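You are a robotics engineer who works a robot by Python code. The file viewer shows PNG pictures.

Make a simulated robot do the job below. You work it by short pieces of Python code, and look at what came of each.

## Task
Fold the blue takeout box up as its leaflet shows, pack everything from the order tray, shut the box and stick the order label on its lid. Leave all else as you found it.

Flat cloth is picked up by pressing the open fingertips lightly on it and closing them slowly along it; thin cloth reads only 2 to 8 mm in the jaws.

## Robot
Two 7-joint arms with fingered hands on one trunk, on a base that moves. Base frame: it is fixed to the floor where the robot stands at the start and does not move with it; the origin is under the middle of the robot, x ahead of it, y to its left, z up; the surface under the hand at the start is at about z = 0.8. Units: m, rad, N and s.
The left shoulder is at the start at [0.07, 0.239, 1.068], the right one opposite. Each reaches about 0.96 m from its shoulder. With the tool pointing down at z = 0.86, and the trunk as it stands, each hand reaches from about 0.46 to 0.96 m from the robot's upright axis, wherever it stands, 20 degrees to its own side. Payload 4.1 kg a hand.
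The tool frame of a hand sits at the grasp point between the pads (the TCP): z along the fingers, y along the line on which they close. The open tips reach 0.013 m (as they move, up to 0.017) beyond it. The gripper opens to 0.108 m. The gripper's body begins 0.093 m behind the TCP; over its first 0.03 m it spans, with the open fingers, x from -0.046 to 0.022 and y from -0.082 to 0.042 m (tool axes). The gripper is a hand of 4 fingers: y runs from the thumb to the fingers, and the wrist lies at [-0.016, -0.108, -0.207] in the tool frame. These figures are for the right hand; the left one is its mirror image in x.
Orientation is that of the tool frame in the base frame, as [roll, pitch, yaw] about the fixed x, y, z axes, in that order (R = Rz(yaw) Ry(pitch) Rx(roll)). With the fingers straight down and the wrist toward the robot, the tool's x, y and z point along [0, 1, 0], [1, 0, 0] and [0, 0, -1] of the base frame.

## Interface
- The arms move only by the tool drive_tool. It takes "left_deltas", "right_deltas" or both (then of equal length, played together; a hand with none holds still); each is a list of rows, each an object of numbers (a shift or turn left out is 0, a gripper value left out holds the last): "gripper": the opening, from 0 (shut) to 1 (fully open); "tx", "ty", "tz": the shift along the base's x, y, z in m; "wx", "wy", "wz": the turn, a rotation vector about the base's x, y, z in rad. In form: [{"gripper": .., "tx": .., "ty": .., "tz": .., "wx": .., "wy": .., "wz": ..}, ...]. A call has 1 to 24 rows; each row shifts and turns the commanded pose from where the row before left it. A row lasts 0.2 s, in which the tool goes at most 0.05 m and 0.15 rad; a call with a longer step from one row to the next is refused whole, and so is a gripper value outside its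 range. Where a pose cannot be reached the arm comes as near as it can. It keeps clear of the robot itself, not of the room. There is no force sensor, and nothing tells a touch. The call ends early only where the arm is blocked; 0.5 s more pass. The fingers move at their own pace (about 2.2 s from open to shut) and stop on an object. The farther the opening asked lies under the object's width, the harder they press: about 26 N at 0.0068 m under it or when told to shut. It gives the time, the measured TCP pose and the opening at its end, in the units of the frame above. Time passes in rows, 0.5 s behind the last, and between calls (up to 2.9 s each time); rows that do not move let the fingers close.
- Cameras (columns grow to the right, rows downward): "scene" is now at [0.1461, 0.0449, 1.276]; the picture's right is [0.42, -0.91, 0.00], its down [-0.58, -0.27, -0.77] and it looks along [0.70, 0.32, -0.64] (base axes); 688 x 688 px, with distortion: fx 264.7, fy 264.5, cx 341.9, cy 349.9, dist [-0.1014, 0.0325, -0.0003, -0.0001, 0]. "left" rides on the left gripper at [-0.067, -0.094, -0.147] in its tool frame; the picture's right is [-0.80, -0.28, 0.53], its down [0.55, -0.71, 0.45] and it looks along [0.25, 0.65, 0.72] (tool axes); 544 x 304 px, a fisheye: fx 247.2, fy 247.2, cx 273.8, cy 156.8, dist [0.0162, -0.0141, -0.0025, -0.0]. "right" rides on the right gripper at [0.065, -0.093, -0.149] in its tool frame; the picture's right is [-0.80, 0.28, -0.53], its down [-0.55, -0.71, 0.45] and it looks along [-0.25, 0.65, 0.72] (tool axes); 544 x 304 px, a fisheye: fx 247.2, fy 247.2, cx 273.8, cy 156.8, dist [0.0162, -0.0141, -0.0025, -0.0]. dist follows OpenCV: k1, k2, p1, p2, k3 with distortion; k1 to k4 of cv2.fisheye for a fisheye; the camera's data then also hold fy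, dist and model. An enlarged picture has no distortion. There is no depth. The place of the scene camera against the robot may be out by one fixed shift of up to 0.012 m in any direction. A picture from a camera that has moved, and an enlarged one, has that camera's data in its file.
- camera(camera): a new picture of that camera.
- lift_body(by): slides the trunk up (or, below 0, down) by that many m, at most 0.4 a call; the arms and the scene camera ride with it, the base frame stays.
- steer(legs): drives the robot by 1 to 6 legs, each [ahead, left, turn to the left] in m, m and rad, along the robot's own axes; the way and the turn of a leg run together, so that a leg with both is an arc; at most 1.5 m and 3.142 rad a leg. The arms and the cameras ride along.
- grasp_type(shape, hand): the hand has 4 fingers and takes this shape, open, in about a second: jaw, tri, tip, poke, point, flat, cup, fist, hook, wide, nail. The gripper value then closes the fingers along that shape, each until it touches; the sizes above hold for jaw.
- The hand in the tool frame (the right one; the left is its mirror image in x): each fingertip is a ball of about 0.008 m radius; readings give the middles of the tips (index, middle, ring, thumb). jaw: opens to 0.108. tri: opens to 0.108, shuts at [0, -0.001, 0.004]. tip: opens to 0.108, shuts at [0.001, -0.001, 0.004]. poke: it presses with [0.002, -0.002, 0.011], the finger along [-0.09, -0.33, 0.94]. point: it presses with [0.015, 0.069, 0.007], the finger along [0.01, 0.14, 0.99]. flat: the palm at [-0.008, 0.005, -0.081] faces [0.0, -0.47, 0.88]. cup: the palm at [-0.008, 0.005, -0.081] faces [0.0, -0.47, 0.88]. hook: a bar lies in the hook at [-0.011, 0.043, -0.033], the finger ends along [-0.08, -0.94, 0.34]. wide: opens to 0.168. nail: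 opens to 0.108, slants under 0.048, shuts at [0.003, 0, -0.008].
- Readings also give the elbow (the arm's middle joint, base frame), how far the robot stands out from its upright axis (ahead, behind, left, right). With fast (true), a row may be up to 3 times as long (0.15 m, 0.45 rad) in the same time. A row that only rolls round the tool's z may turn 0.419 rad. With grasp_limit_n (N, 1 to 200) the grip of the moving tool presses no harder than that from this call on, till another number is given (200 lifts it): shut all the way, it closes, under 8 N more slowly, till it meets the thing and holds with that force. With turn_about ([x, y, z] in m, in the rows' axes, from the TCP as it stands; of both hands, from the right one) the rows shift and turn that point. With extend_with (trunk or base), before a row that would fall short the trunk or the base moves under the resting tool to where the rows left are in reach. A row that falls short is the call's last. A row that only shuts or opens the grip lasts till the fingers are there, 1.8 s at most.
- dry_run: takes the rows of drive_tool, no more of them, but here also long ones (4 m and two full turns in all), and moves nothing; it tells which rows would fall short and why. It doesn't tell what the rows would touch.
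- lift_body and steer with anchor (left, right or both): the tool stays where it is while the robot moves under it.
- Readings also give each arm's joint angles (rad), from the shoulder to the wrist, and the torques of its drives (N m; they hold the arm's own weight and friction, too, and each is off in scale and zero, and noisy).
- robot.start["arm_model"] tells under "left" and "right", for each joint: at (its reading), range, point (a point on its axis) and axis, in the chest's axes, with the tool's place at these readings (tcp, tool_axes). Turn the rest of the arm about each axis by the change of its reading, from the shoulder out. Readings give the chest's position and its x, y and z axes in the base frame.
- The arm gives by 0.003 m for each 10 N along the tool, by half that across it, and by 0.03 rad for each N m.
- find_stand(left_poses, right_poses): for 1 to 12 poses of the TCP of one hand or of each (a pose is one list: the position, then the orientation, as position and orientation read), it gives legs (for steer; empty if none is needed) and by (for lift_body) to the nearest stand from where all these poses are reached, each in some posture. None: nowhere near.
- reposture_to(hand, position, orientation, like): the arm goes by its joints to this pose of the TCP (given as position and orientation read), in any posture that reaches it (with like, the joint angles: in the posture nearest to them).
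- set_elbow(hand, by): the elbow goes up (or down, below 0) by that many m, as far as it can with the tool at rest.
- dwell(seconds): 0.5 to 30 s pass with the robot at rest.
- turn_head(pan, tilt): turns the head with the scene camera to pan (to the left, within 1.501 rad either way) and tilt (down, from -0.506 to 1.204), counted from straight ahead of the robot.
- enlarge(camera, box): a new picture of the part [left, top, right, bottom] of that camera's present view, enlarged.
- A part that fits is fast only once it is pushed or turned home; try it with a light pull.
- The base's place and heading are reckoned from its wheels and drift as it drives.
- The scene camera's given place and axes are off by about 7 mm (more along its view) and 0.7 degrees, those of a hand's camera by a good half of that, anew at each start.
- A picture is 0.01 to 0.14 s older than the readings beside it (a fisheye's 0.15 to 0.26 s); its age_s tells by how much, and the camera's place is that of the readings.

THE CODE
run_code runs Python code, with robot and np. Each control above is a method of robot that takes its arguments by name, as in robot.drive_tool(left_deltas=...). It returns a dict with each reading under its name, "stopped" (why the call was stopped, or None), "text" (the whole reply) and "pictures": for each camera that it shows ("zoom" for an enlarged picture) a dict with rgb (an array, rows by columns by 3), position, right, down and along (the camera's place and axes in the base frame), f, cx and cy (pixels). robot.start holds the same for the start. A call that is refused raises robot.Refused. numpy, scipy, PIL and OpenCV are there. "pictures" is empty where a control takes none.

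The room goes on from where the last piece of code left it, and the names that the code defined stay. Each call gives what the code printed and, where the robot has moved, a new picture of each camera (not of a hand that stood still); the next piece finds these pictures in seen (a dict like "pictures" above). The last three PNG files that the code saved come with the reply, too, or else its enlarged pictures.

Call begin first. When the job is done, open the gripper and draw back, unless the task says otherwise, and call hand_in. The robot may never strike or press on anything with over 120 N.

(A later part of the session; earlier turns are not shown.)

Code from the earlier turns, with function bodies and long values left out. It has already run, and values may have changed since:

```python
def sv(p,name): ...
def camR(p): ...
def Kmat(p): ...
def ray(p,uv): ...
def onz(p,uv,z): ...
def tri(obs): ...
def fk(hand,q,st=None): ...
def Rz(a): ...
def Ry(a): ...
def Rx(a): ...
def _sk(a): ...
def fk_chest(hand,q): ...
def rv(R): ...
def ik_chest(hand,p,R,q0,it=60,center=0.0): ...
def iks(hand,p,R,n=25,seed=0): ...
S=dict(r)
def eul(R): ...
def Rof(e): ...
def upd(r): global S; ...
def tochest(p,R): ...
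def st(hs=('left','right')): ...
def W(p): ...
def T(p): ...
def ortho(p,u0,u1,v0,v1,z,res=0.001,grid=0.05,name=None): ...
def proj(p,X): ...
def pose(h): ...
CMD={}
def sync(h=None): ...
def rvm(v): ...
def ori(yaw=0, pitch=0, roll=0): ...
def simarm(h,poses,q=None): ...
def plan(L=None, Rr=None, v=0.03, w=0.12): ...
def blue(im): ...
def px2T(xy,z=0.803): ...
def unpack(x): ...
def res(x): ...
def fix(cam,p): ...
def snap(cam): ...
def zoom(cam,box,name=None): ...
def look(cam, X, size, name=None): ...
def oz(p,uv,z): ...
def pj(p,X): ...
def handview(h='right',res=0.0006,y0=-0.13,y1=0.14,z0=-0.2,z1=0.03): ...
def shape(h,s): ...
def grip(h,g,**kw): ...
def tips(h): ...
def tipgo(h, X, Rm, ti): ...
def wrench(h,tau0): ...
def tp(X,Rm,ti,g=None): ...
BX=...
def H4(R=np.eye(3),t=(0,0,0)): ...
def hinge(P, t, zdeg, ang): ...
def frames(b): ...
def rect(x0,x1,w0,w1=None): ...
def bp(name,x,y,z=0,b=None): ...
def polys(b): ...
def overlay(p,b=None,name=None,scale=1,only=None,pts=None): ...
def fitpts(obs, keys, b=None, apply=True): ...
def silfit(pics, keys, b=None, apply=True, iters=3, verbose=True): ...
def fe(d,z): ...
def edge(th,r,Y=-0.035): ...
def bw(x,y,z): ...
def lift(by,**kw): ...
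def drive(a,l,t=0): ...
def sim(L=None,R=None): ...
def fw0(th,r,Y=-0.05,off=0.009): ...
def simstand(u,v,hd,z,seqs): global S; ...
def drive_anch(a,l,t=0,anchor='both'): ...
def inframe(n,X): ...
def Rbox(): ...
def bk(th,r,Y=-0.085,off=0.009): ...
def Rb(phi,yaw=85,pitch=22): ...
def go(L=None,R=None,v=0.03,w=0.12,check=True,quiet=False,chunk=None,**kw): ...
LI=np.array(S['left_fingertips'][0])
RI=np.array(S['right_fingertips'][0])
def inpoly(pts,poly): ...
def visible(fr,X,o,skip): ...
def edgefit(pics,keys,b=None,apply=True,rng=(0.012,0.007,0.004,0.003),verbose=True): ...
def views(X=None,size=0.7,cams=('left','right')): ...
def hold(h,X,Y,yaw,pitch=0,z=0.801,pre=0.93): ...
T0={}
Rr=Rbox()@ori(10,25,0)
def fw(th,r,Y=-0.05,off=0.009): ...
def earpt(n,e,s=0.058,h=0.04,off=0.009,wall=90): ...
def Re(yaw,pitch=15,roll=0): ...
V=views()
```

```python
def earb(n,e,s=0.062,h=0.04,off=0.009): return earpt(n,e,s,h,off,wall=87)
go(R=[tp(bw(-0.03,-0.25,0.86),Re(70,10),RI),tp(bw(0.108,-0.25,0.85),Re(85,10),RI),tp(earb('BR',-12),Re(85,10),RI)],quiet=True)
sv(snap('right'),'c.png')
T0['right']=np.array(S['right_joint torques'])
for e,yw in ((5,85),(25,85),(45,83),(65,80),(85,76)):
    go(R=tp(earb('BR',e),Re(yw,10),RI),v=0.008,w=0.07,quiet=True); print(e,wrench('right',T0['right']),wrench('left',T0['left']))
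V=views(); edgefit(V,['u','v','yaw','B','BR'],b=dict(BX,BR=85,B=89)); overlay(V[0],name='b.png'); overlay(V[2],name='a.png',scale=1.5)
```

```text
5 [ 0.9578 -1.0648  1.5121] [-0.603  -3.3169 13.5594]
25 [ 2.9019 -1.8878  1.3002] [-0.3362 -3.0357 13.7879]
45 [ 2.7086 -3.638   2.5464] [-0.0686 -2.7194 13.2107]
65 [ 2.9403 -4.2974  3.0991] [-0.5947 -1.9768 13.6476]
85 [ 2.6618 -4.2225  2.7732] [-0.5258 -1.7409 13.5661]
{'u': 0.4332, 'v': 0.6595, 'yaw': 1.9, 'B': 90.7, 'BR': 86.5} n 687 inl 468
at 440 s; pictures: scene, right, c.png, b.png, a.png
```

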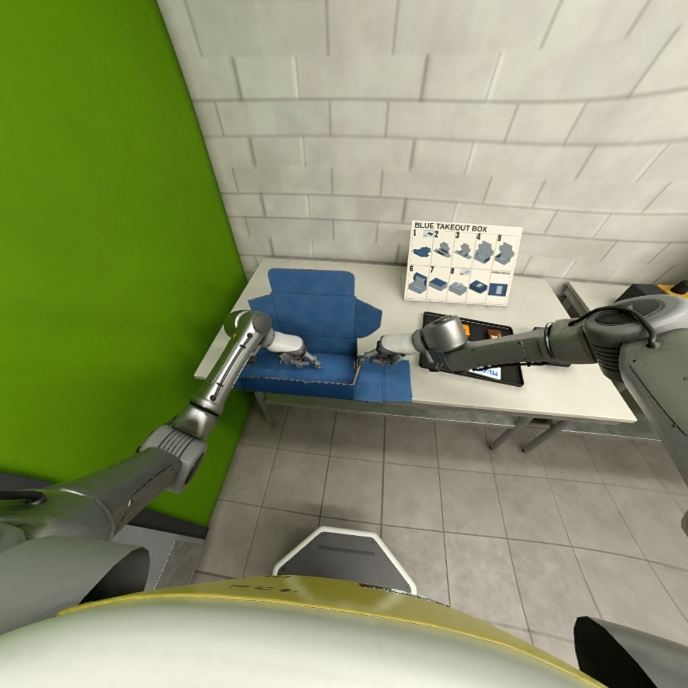

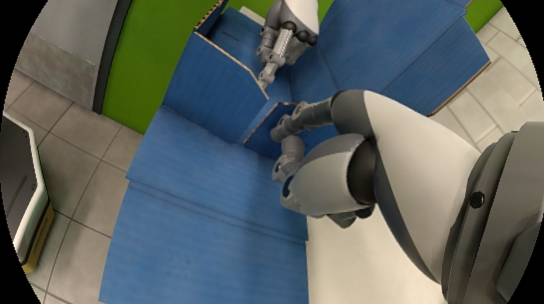

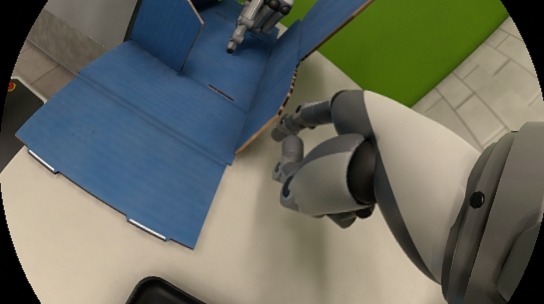

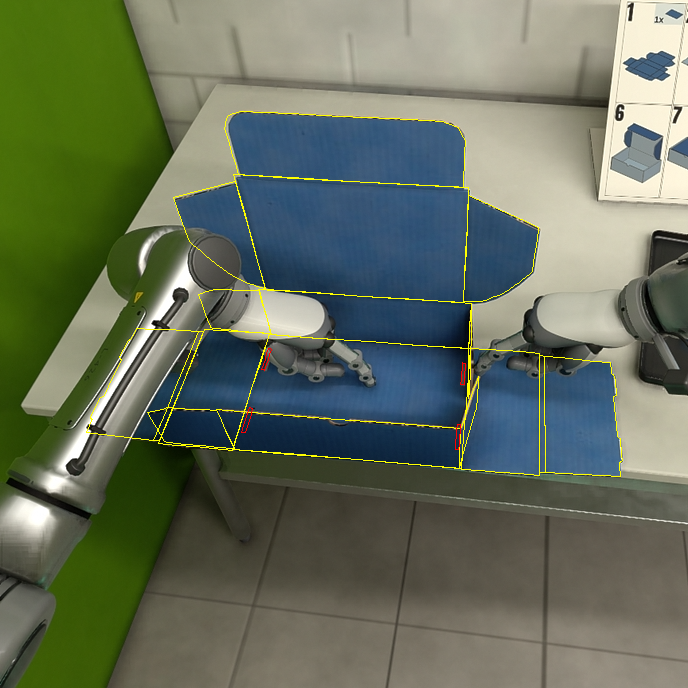

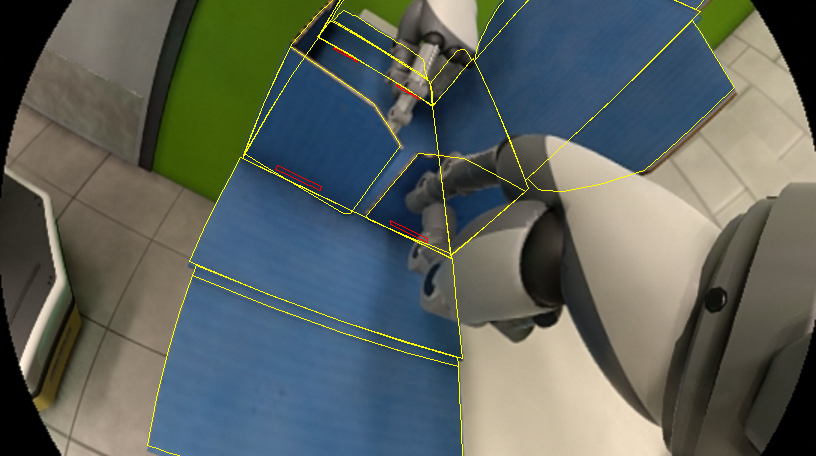

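```python
for e,yw in ((100,74),(110,72),(120,70)):
    go(R=tp(earb('BR',e),Re(yw,10),RI),v=0.008,w=0.07,quiet=True); print(e,wrench('right',T0['right']),wrench('left',T0['left']))
V=views(); edgefit(V,['u','v','yaw','B','BR','FR'],b=dict(BX,BR=120))
go(R=[tp(earb('BR',e),Re(yw,10),RI) for e,yw in ((105,72),(90,74),(75,76),(60,78))]+[tp(bw(0.0,-0.22,0.90),Re(70,5),RI)],v=0.012,quiet=True)
V=views(); edgefit(V,['u','v','yaw','B','BR','F','FR','DR'],b=dict(BX,BR=80)); overlay(V[0],name='b.png'); overlay(V[2],name='a.png',scale=1.5)
```

```text
100 [ 3.9798 -3.6386  2.6186] [-0.3818 -2.6852 13.9507]
110 [ 4.2073 -2.2475  1.6683] [-0.2894 -2.467  14.067 ]
120 [ 2.9183 -5.0711  2.4261] [-0.4638 -2.1162 13.4633]
{'u': 0.4329, 'v': 0.6596, 'yaw': 1.9, 'B': 87.8, 'BR': 120.0, 'FR': 79.3} n 648 inl 428
{'u': 0.4329, 'v': 0.6595, 'yaw': 1.8, 'B': 85.8, 'BR': 79.6, 'F': 88.2, 'FR': 79.2, 'DR': 9.1} n 694 inl 432
at 447 s; pictures: scene, right, b.png, a.png
```

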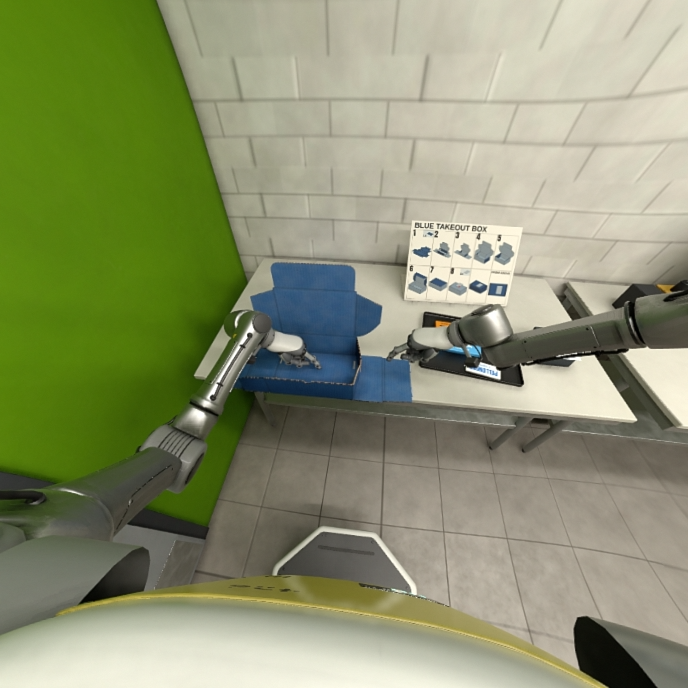

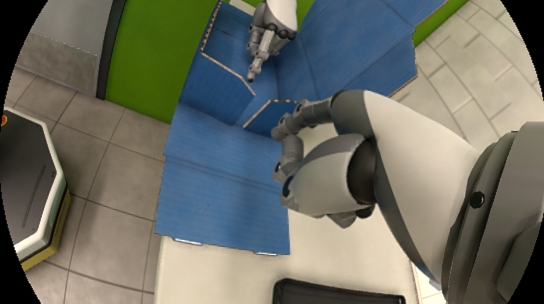

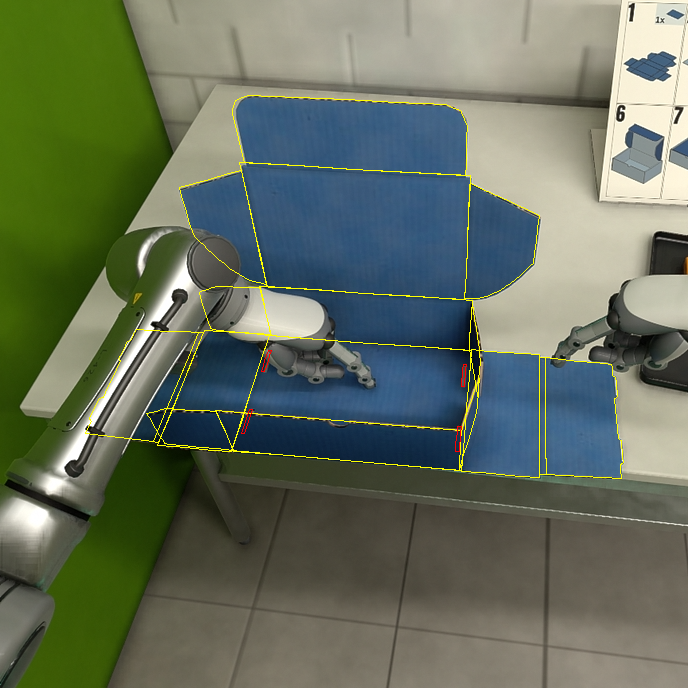

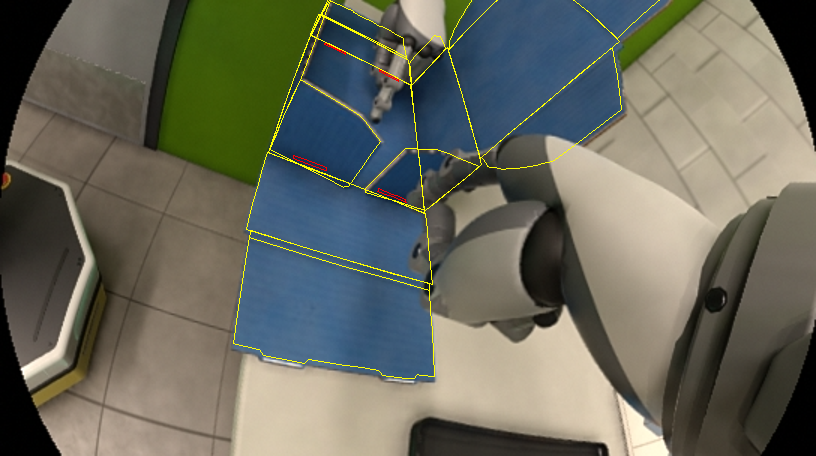

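```python
go(L=[(CMD['left'][0]+[0,0,0.11],None),tp(bw(-0.06,0.17,0.93),Re(-30,10),LI)],R=[tp(bw(0.0,-0.2,0.93),Re(65,0),RI)],quiet=True)
hold('right',0.015,0.01,65,0,z=0.80)
go(L=[tp(earpt('FL',-15)+[-0.015,0,0.07],Re(-15),LI),tp(earpt('FL',-12),Re(-15),LI)],quiet=True)
T0['left']=np.array(S['left_joint torques'])
for e,yw in ((5,18),(25,25),(45,35),(65,45),(85,55),(100,62),(111,68),(121,72)):
    go(L=tp(earpt('FL',e),Re(-yw),LI),v=0.008,w=0.07,quiet=True); print(e,wrench('left',T0['left']),wrench('right',T0['right']),T(S['left_elbow']).round(2))
V=views(); edgefit(V,['u','v','yaw','F','FL'],b=dict(BX,FL=120))
go(L=[tp(earpt('FL',e),Re(-yw),LI) for e,yw in ((105,70),(90,66),(75,62),(60,60))],v=0.012,quiet=True)
V=views(); edgefit(V,['u','v','yaw','F','FL'],b=dict(BX,FL=80)); overlay(V[0],name='b.png'); overlay(V[1],name='a.png',scale=1.5)
```

```text
hold right [0.0148 0.0114 0.0067] [-4.2124 -6.2064 17.6887] [0.28 0.25 1.23]
5 [-0.3049  0.2201 -0.2412] [-1.6032 -1.2849 15.2695] [-0.19  0.85  0.93]
25 [-1.1046 -0.5643 -1.4446] [-2.8088 -1.6406 17.0484] [-0.17  0.88  0.94]
45 [ 0.3698  0.0644 -2.8784] [-3.1186 -4.1941 19.2696] [-0.13  0.92  0.96]
65 [ 0.5037 -0.7377 -4.635 ] [-1.2394 -0.3365 14.9997] [-0.09  0.95  0.97]
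85 [ 1.889  -2.0326 -8.4064] [-2.1997 -2.035  17.2496] [-0.05  0.96  0.98]
100 [  3.7688  -4.0923 -12.6095] [-1.5169 -2.7099 17.0792] [-0.03  0.96  0.99]
111 [  4.4807  -5.0667 -14.1716] [-2.3869 -2.8436 17.0277] [-0.    0.96  1.  ]
121 [  3.9424  -5.1843 -14.5489] [-3.1407 -3.6009 18.528 ] [0.01 0.96 1.  ]
{'u': 0.4332, 'v': 0.6596, 'yaw': 2.0, 'F': 88.5, 'FL': 121.6} n 700 inl 445
{'u': 0.4331, 'v': 0.66, 'yaw': 2.0, 'F': 87.6, 'FL': 81.8} n 664 inl 420
at 470 s; pictures: scene, right, left, b.png, a.png
```

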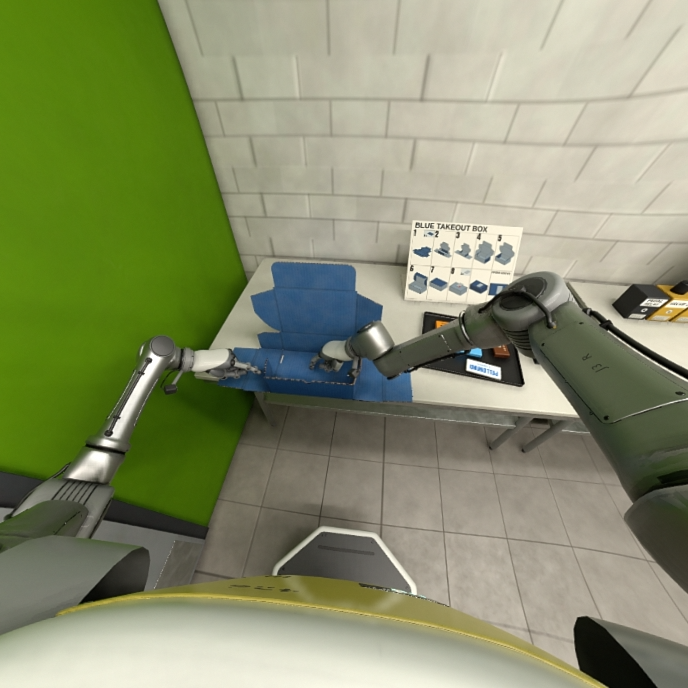

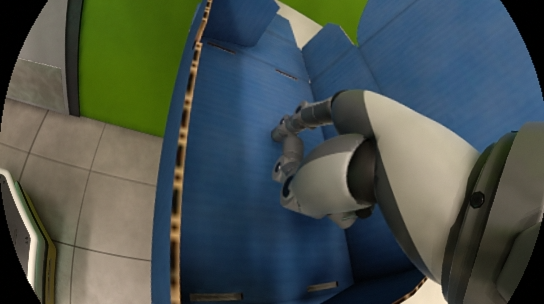

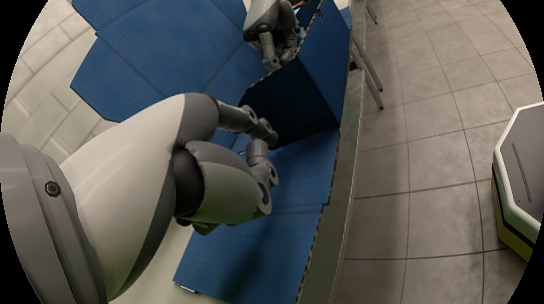

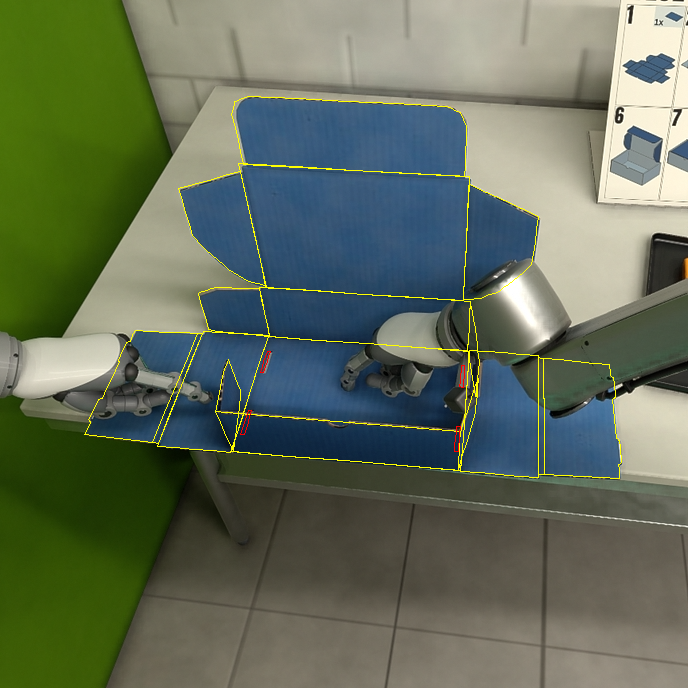

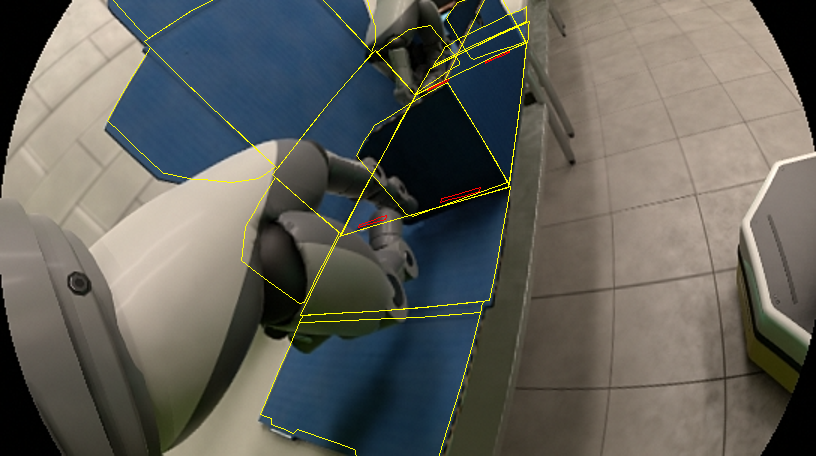

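```python
go(L=tp(bw(-0.03,0.205,0.90),Re(-65,0),LI),quiet=True)
keep=CMD['right']
drive_anch(0.06,0,0,'both'); CMD['right']=keep; st()
print(inframe('base',tips('right')[0]))
path=[tp(bw(0.04,0.222,0.89),Re(-80,-3),LI),tp(bw(0.108,0.218,0.885),Re(-83,-3),LI),tp(bw(0.108,0.205,0.85),Re(-83,0),LI),tp(earb('BL',-12),Re(-83,3),LI)]
sim(L=path)
```

```text
elbow tucked [0.01 0.94 0.99]
base [-0.1228  0.5067] 1.3748179182342044 [array([-0.0018,  0.0017, -0.0013]), array([0.0008, 0.0051, 0.0084])]
left p [0.1986 0.9865 0.8986] e [3.14  0.001 0.656] gap 0.0001 elb [-0.15  0.95  0.99] q [ 0.16  0.57  0.26  1.87  1.18 -1.76 -0.9 ]
right p [0.316  0.6754 0.8069] e [ 3.109 -0.005  2.922] gap 0.0003 elb [0.29 0.29 1.22] q [ 1.33  0.42 -2.06  1.53  0.19 -0.26  1.43]
out [0.619, 0.289, 0.577, 0.36] chest [-0.2132, 0.4746, 1.2963] base [-0.2139, 0.4755, 0.209]
[[0.016  0.0134 0.0071]]
left [ 0.7159  0.5633 -0.025   0.8621  1.2119 -1.6221 -1.5306] {'err': 0.0, 'maxv': 1.052, 'minz': 0.995, 'mg': 0.223, 'dq': 0.165}
at 475 s; pictures: scene, right, left
```

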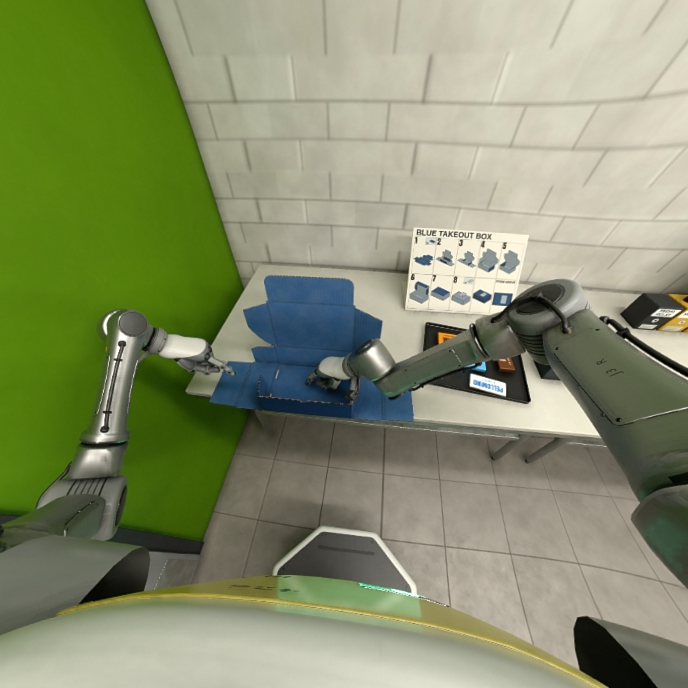

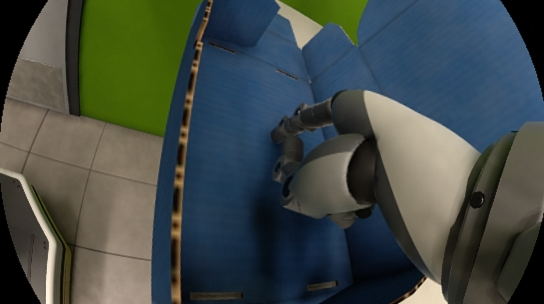

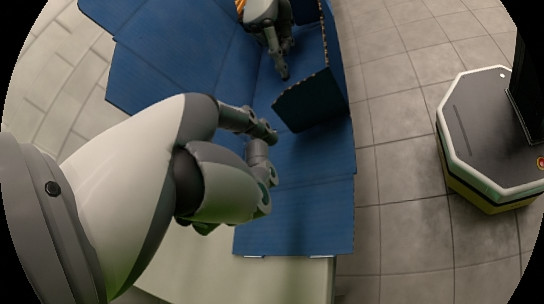

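```python
V=views(); edgefit(V,['u','v','yaw','B','F'],rng=(0.007,0.004,0.003))
path=[tp(bw(0.04,0.222,0.89),Re(-80,-3),LI),tp(bw(0.108,0.218,0.885),Re(-83,-3),LI),tp(bw(0.108,0.205,0.85),Re(-83,0),LI),tp(earb('BL',-12),Re(-83,3),LI)]
go(L=path,v=0.02); sv(snap('left'),'c.png'); print(S['stands out'])
for e,yw in ((5,83),(25,83),(45,82),(65,80),(85,76),(100,74),(111,72),(121,70)):
    go(L=tp(earb('BL',e),Re(-yw,min(10,3+e/6)),LI),v=0.008,w=0.07,quiet=True)
V=views(); edgefit(V,['u','v','yaw','B','BL'],b=dict(BX,BL=120))
go(L=[tp(earb('BL',e),Re(-yw,10),LI) for e,yw in ((105,72),(90,74),(75,76),(62,76))]+[tp(bw(0.0,0.19,0.91),Re(-55,0),LI)],v=0.012,quiet=True)
V=views(); edgefit(V,['u','v','yaw','B','BL','F','FL','DL'],b=dict(BX,BL=80)); overlay(V[0],name='b.png'); overlay(V[1],name='a.png',scale=1.5)
```

```text
{'u': 0.4331, 'v': 0.66, 'yaw': 2.0, 'B': 85.7, 'F': 87.7} n 725 inl 468
left at [0.5394 0.918  0.8339] err mm [ 0.7  1.5 -2.2] deg [ 0.2  0.2 -0.1] gap 0.0001 elb [0.21 0.93 1.08]
[0.725, 0.289, 0.572, 0.362]
{'u': 0.4278, 'v': 0.6558, 'yaw': 5.3, 'B': 80.1, 'BL': 151.1} n 231 inl 89
{'u': 0.4245, 'v': 0.6637, 'yaw': 5.9, 'B': 76.6, 'BL': 97.5, 'F': 95.6, 'FL': 106.6, 'DL': -44.3} n 224 inl 91
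at 497 s; pictures: scene, right, left, c.png, b.png, a.png
```

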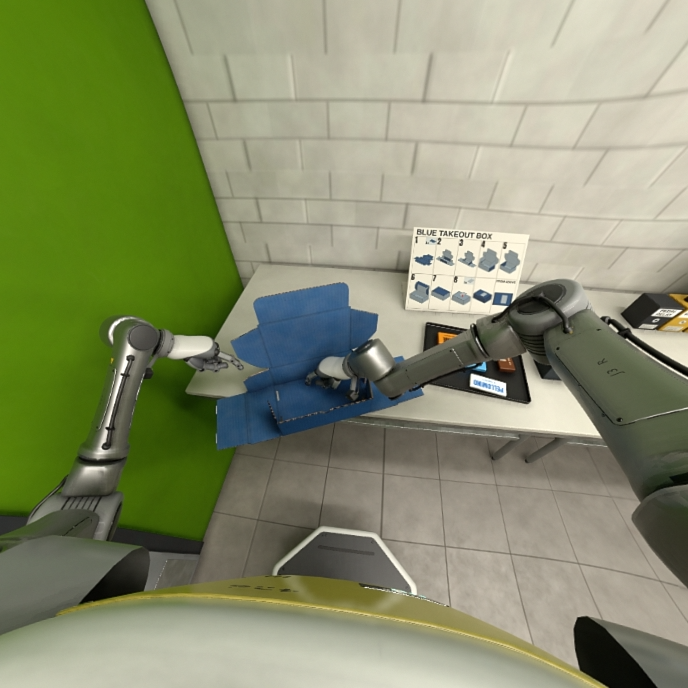

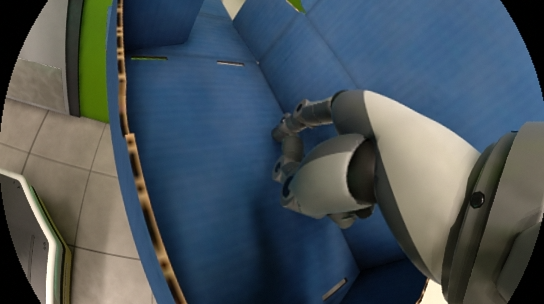

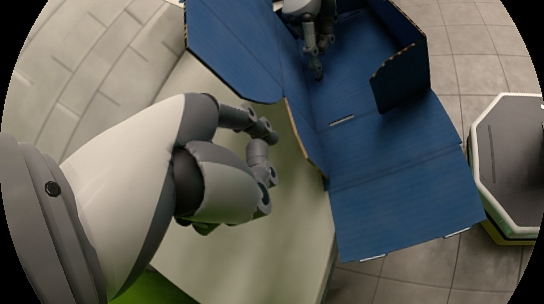

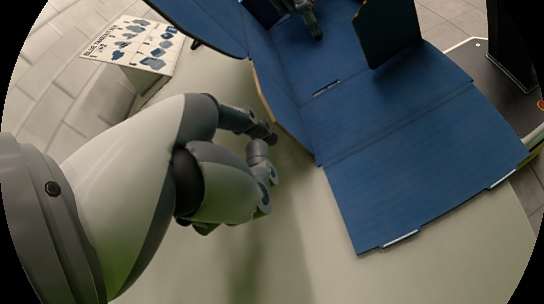

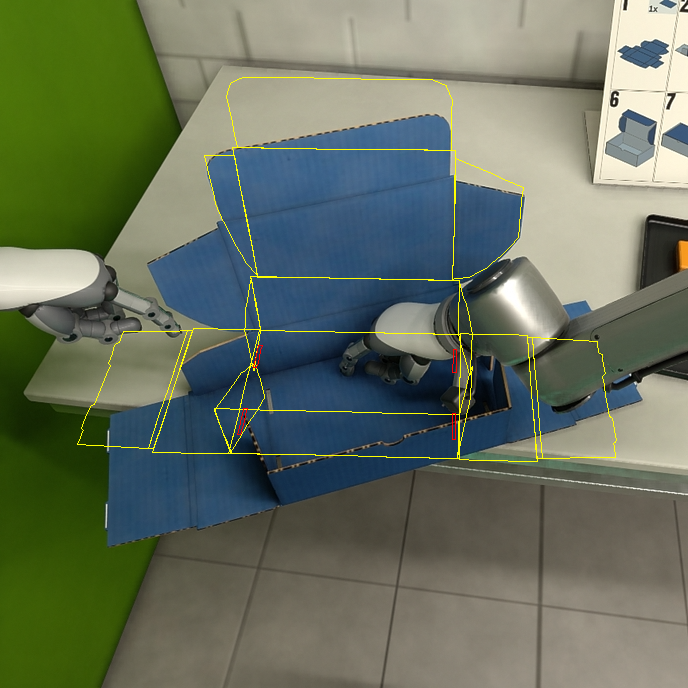

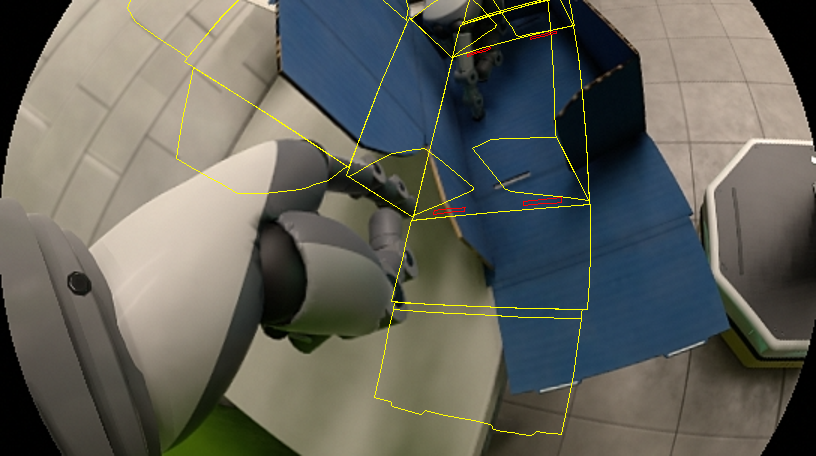

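```python
print(wrench('right',T0['right']),S['right_joint torques'],T0['right'])
sync('right'); ta=np.array(S['right_joint torques'])
go(R=(CMD['right'][0]+[0,0,-0.004],None)); print(wrench('right',ta),tips('right')[0])
BX.update(F=88,B=86,FL=81,BL=0,DL=0,LID=1)
V=views()
silfit(V[:1],['u','v','yaw'],b=dict(BX,u=0.42,v=0.64,yaw=24))
edgefit(V,['u','v','yaw','B','F','BL','FL','DL']); overlay(V[0],name='b.png'); print(inframe('base',tips('right')[0])); print(polys(BX)['base'],polys(BX)['IR'])
```

```text
[ 1.4939 -1.5688  2.6753] [20.74, 8.59, 8.61, -0.35, -0.17, 0.26, -0.21] [22.39 10.74  9.27 -2.09  0.02  0.24 -0.28]
right at [0.4351 0.6072 0.8054] err mm [0.3 1.7 3.3] deg [ 0.6 -0.  -0.1] gap 0.1038 elb [0.34 0.23 1.21]
[-2.0642 -3.0584  7.7486] [0.4481 0.6758 0.8094]
{'u': 0.3993, 'v': 0.6264, 'yaw': 24.0}
{'u': 0.4059, 'v': 0.6292, 'yaw': 24.0, 'B': 88.5, 'F': 87.5, 'BL': 6.3, 'FL': 81.2, 'DL': -1.6} n 655 inl 381
[[0.0575 0.0254 0.0084]]
[[0.3808 0.479  0.801 ]
 [0.5343 0.5473 0.801 ]
 [0.431  0.7794 0.801 ]
 [0.2775 0.7111 0.801 ]] [[0.4204 0.3976 0.801 ]
 [0.4556 0.3257 0.801 ]
 [0.4712 0.3326 0.801 ]
 [0.4753 0.3306 0.801 ]
 [0.5009 0.342  0.801 ]
 [0.5022 0.3464 0.801 ]
 [0.5516 0.3684 0.801 ]
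 [0.5557 0.3664 0.801 ]
 [0.5813 0.3778 0.801 ]
 [0.5826 0.3822 0.801 ]
 [0.5982 0.3891 0.801 ]
 [0.5684 0.4634 0.801 ]]
at 498 s; pictures: scene, b.png
```

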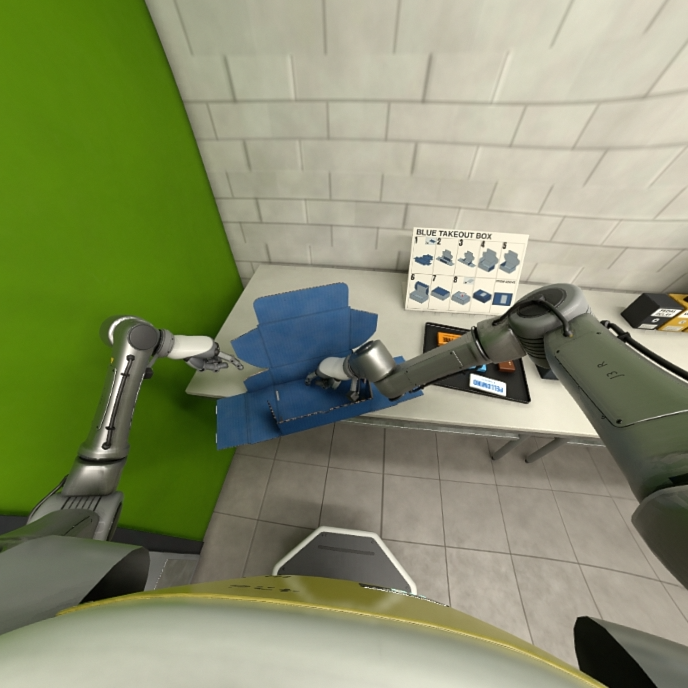

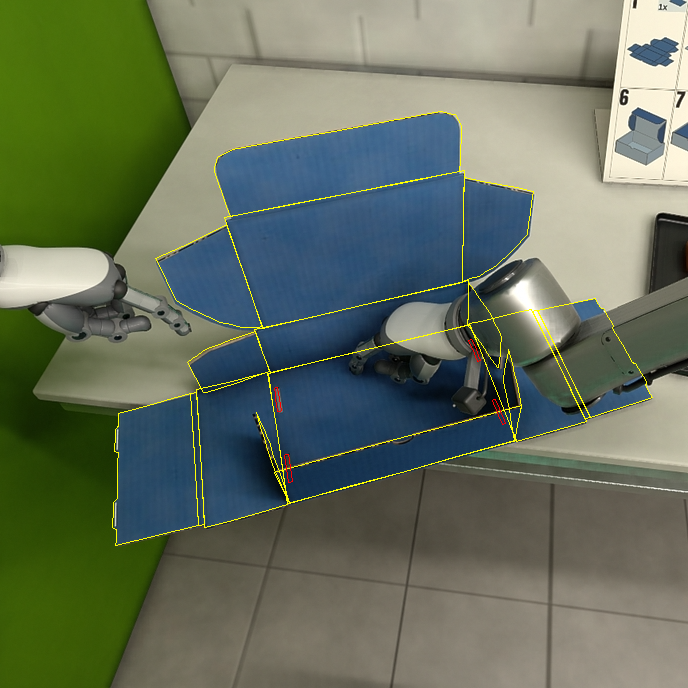

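```python
go(R=(CMD['right'][0]+[0,0,-0.005],None)); print(wrench('right',ta))
path=[tp(bw(0.108,0.222,0.895),Re(-80,-3),LI),tp(bw(0.108,0.205,0.85),Re(-83,0),LI),tp(earb('BL',-8),Re(-83,3),LI)]
print(inframe('base',tips('left')[0]))
go(L=path,v=0.02)
for e,yw in ((8,83),(25,83),(45,82)):
    go(L=tp(earb('BL',e),Re(-yw,min(10,3+e/6)),LI),v=0.008,w=0.07,quiet=True)
V=views(); edgefit(V,['u','v','yaw','B','BL'],b=dict(BX,BL=44)); overlay(V[0],name='b.png')
```

```text
right at [0.4352 0.6064 0.8028] err mm [0.4 0.8 5.7] deg [ 1.6 -0.3  0. ] gap 0.0 elb [0.34 0.22 1.2 ]
[-2.8954 -3.2811 14.4968]
[[0.0902 0.196  0.1087]]
left at [0.4034 0.9087 0.8342] err mm [ 0.1  2.5 -2.2] deg [-0.2  0.  -0.1] gap 0.1037 elb [0.02 0.95 0.98]
{'u': 0.4054, 'v': 0.6282, 'yaw': 24.1, 'B': 89.5, 'BL': 43.3} n 617 inl 365
at 506 s; pictures: scene, right, left, b.png
```

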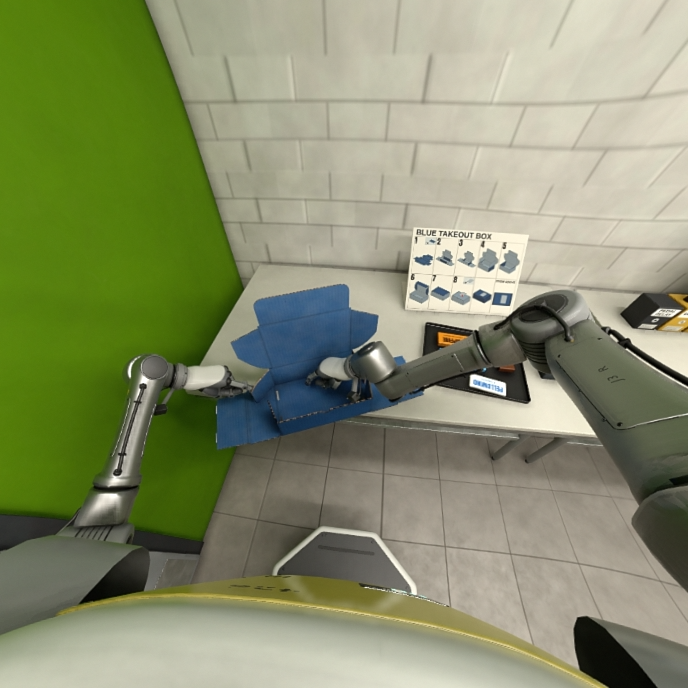

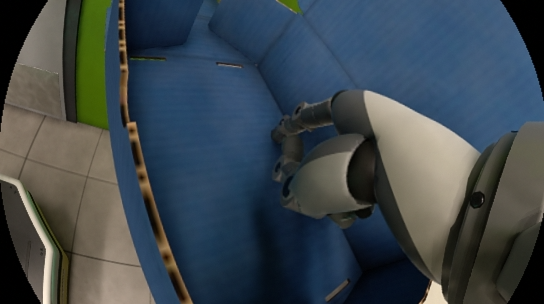

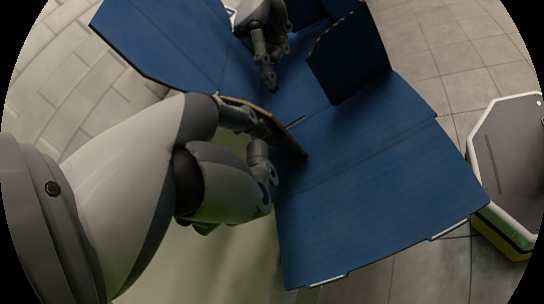

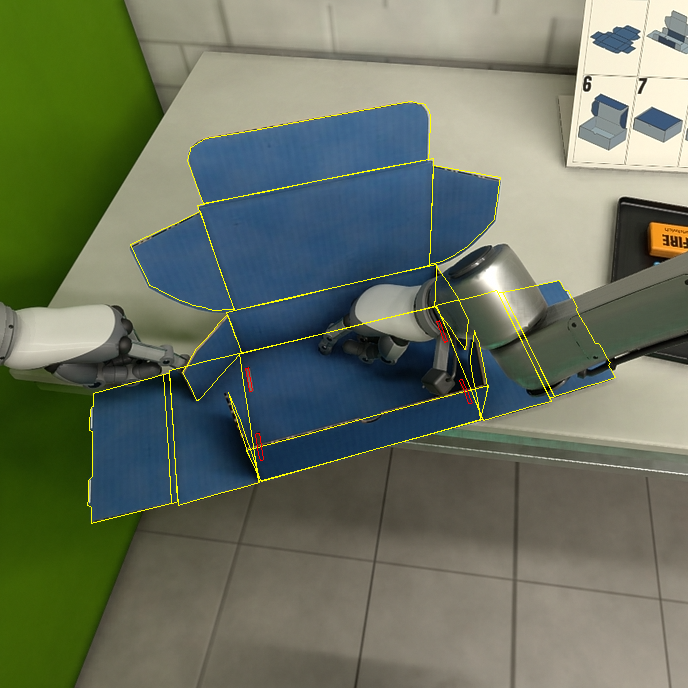

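```python
for e,yw in ((65,80),(85,76),(100,74),(111,72),(121,70)):
    go(L=tp(earb('BL',e),Re(-yw,10),LI),v=0.008,w=0.07,quiet=True)
V=views(); edgefit(V,['u','v','yaw','B','BL'],b=dict(BX,BL=120))
go(L=[tp(earb('BL',e),Re(-yw,10),LI) for e,yw in ((105,72),(90,74),(75,76),(62,76))]+[tp(bw(0.02,0.21,0.88),Re(-70,5),LI)],v=0.012,quiet=True)
V=views(); edgefit(V,['u','v','yaw','B','BL','F','FL','DL'],b=dict(BX,BL=80)); overlay(V[0],name='b.png'); overlay(V[1],name='a.png',scale=1.5)
```

```text
{'u': 0.4058, 'v': 0.6293, 'yaw': 23.9, 'B': 85.8, 'BL': 119.7} n 639 inl 371
{'u': 0.4057, 'v': 0.6294, 'yaw': 23.9, 'B': 84.9, 'BL': 78.7, 'F': 88.1, 'FL': 79.5, 'DL': 1.0} n 630 inl 396
at 515 s; pictures: scene, right, left, b.png, a.png
```

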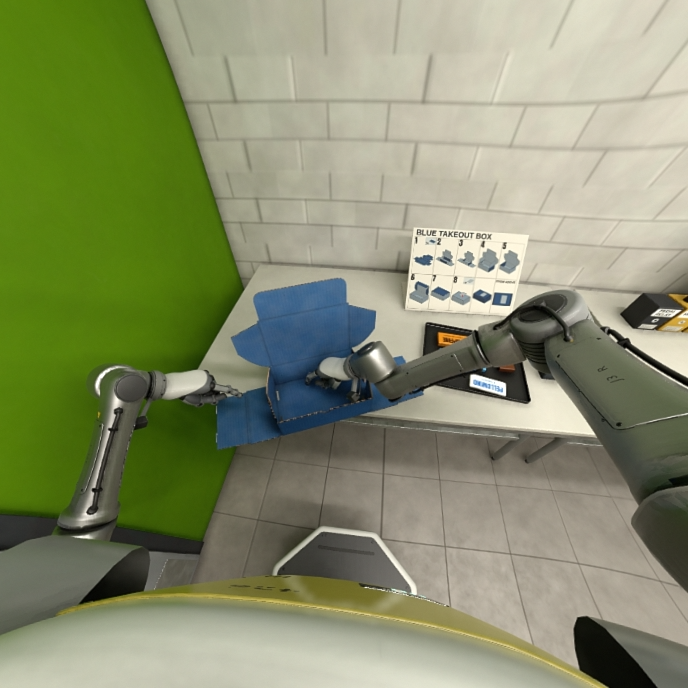

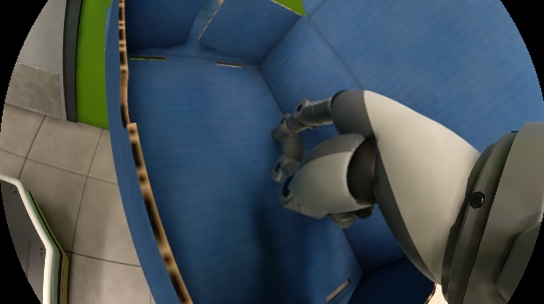

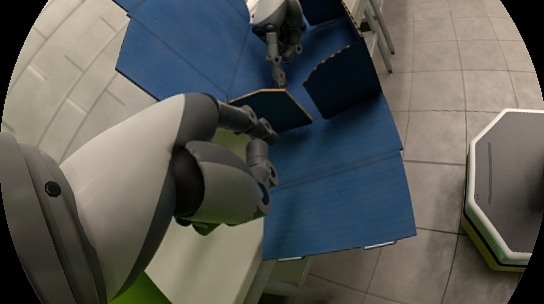

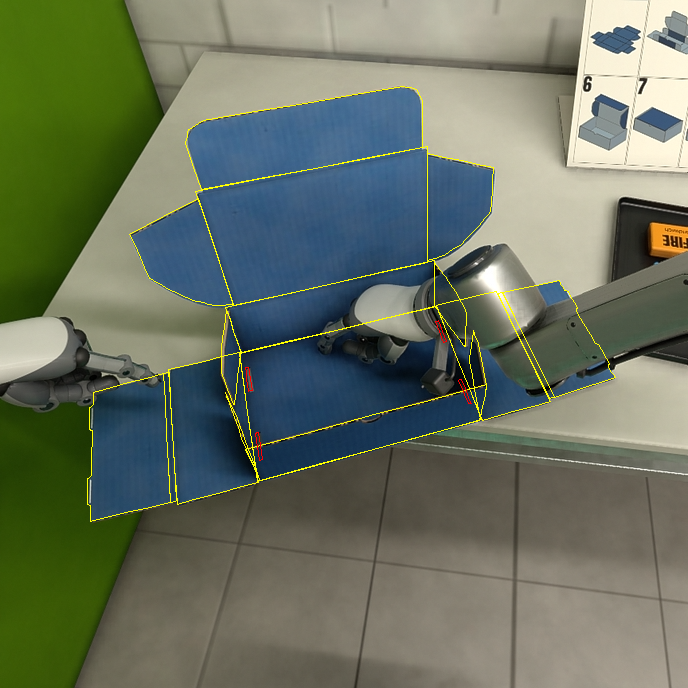

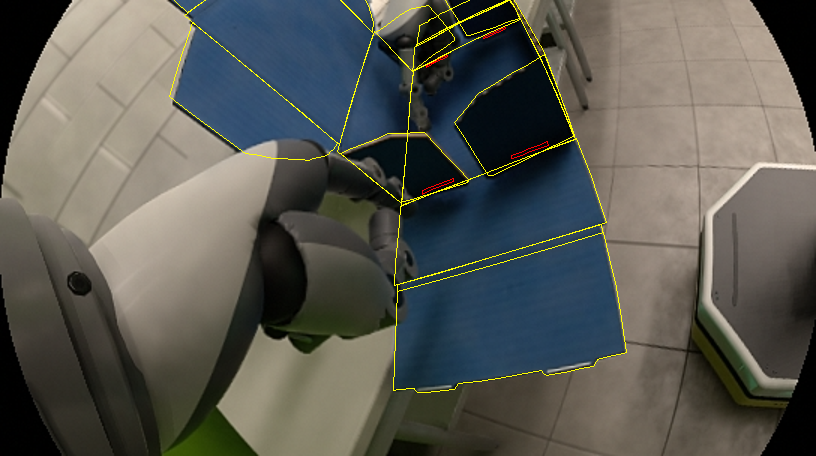

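```python
go(L=tp(bw(-0.03,0.22,0.92),Re(-55,10),LI),quiet=True)
drive_anch(-0.11,0,0,'right')
ta=T0['right']=np.array(S['right_joint torques'])
go(R=(CMD['right'][0]+[0,0,-0.007],None)); print(wrench('right',ta))
V=views(); edgefit(V,['u','v','yaw'],rng=(0.01,0.005,0.003))
def sd(s,th,r,X=-0.06,off=0.009):
    return bp('S'+s,r,-X if s=='L' else X,-off,b=dict(BX,**{'S'+s:th}))
print(sd('L',0,0.11),inframe('base',sd('L',0,0.11)))
Rl=Re(-28,45)
path=[tp(bw(-0.13,0.24,0.88),Rl,LI),tp(bw(-0.125,0.24,0.775),Rl,LI),tp(sd('L',0,0.11,-0.06,0.026),Rl,LI)]
sim(L=path); st()
```

```text
base [-0.2349  0.5028] 1.0883390206687924 [array([-0.108 , -0.0014, -0.0001]), array([0.0033, 0.0017, 0.0069])]
right at [0.4399 0.6077 0.8033] err mm [1.8 0.4 6.3] deg [ 1.4 -0.3  0.3] gap 0.1038 elb [0.23 0.28 1.2 ]
[-0.383  -1.8572  0.6756]
{'u': 0.4065, 'v': 0.629, 'yaw': 23.9} n 689 inl 400
[0.2556 0.8214 0.792 ] [[-0.06   0.237 -0.009]]
left [-0.4005 -0.054   0.3249  1.8182  1.5952 -0.5352 -1.5731] {'err': 0.0, 'maxv': 0.942, 'minz': 9.0, 'mg': 0.053, 'dq': 0.178}
left p [-0.0299  0.8736  0.9083] e [2.964 0.003 1.211] gap 0.0003 elb [-0.43  0.8   0.95] q [-0.35  0.3   0.34  2.48  0.93 -1.47 -0.48]
right p [0.3206 0.6782 0.8033] e [ 3.053 -0.015  2.93 ] gap 0.1038 elb [0.18 0.31 1.2 ] q [ 1.34  0.29 -2.13  1.06  0.39  0.12  1.33]
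out [0.731, 0.289, 0.495, 0.316] chest [-0.3203, 0.4513, 1.2965] base [-0.3233, 0.451, 0.204]
at 520 s; pictures: scene, right, left, 696_zoom.png
```

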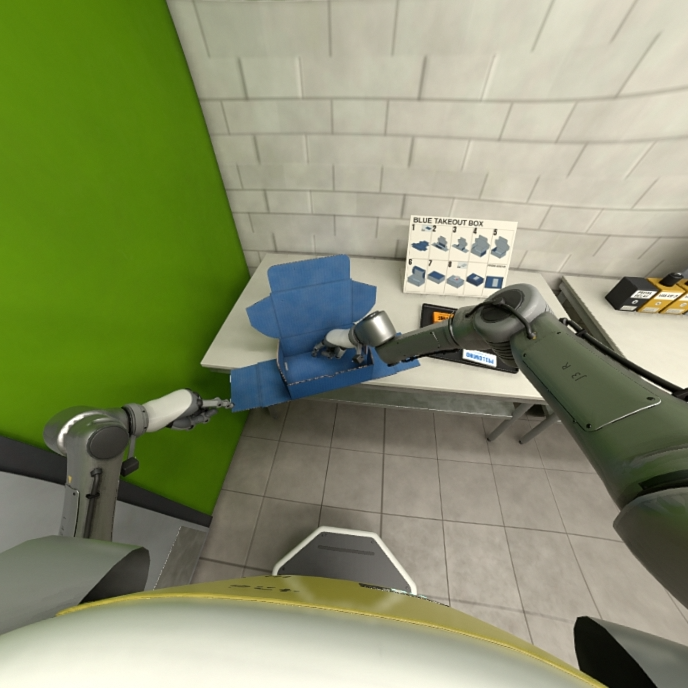

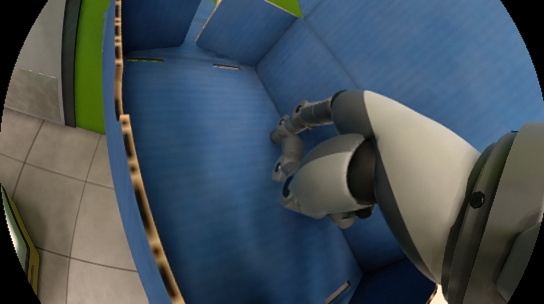

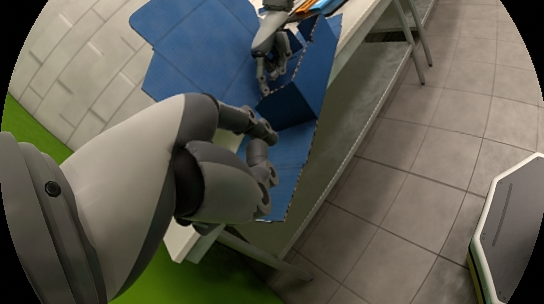

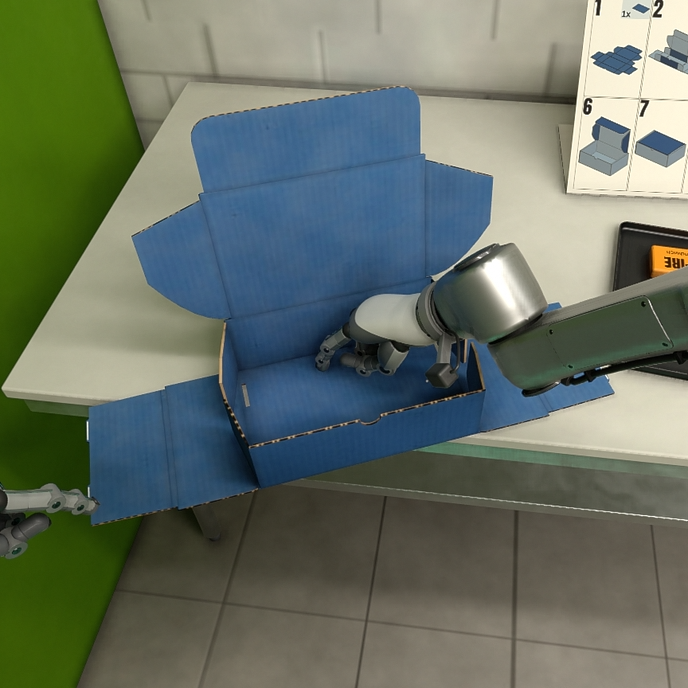

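```python
Rl=Re(-52,42)
print(inframe('base',tips('left')[0]))
path=[tp(bw(-0.07,0.335,0.89),Rl,LI),tp(bw(-0.05,0.325,0.775),Rl,LI),tp(sd('L',0,0.145,-0.012,0.024),Rl,LI)]
sim(L=path)
go(L=path,v=0.02); sv(snap('left'),'c.png'); st(['left'])
for th in (5,15,30,45,60):
    go(L=tp(sd('L',th,0.143,-0.012),Rl,LI),v=0.012,quiet=True)
V=views(); edgefit(V,['u','v','yaw','SL','TL','IL','BL','FL'],b=dict(BX,SL=50,TL=12,IL=12),rng=(0.02,0.012,0.007,0.004)); overlay(V[0],name='b.png')
```

```text
[[-0.1291  0.2633  0.1195]]
left [-0.1268  0.1879  0.5425  1.5221  1.6063 -1.0886 -1.5279] {'err': 0.0, 'maxv': 1.062, 'minz': 9.0, 'mg': 0.129, 'dq': 0.166}
left at [0.2478 0.9106 0.732 ] err mm [0.1 0.7 0.7] deg [ 0.  -0.1 -0.1] gap 0.0003 elb [-0.2   0.84  0.93]
left p [0.0761 0.9407 0.732 ] e [ 2.407 -0.001  1.264] gap 0.0003 elb [-0.35  0.79  0.93] q [-0.15  0.21  0.5   1.54  1.64 -1.05 -1.52]
out [0.731, 0.289, 0.576, 0.318] chest [-0.3196, 0.4534, 1.2976] base [-0.3233, 0.451, 0.204]
{'u': 0.4089, 'v': 0.629, 'yaw': 23.7, 'SL': 52.6, 'TL': 10.2, 'IL': 8.7, 'BL': 83.1, 'FL': 92.3} n 538 inl 342
at 531 s; pictures: scene, left, c.png, b.png
```

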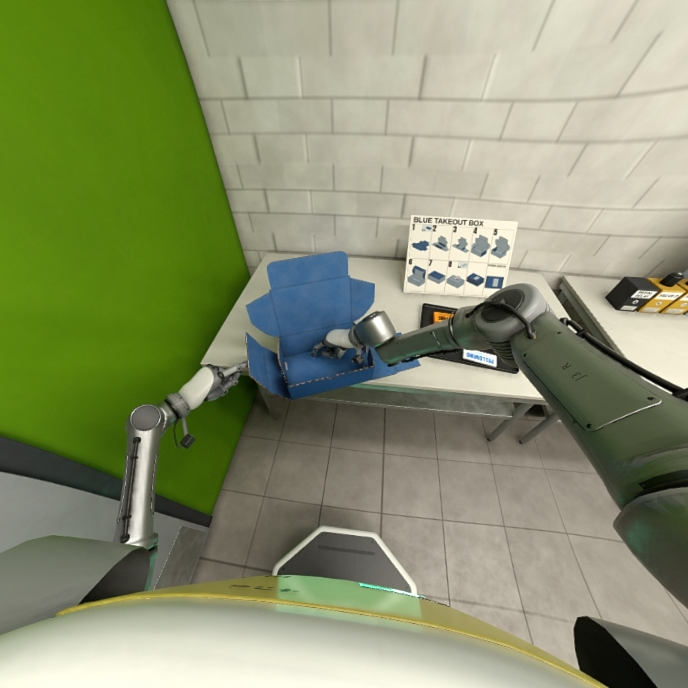

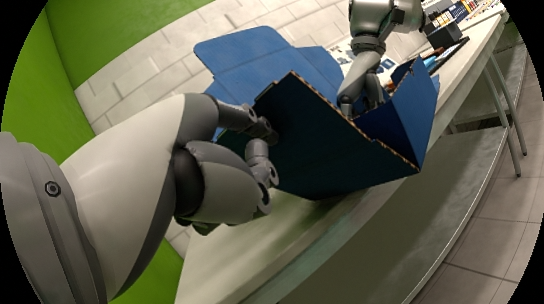

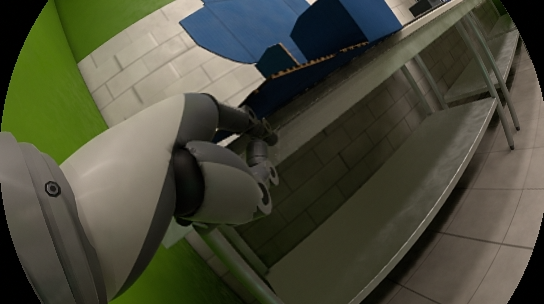

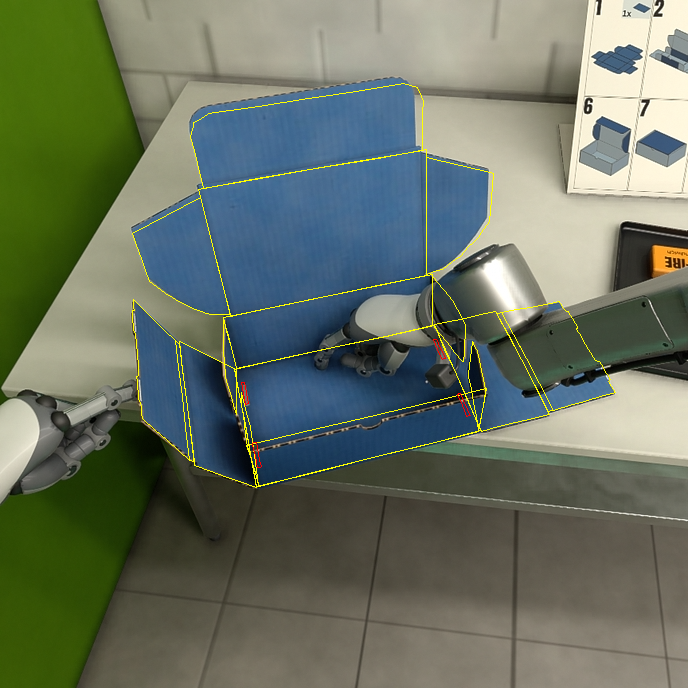

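```python
for th in (72,84,92,99):
    go(L=tp(sd('L',th,0.14,-0.012),Rl,LI),v=0.01,quiet=True)
V=views(size=0.6); edgefit(V,['u','v','yaw','ry','SL','TL','IL','B','F'],b=dict(BX,SL=88,TL=12,IL=12,BL=90,FL=90),rng=(0.015,0.01,0.006,0.004)); overlay(V[0],name='b.png')
z=look('scene',bw(0,0.13,0.87),0.3,'a.png')
```

```text
{'u': 0.408, 'v': 0.6292, 'yaw': 23.8, 'ry': 0.7, 'SL': 95.0, 'TL': -63.0, 'IL': 81.4, 'B': 81.3, 'F': 83.0} n 669 inl 504
at 535 s; pictures: scene, right, left, b.png, a.png
```

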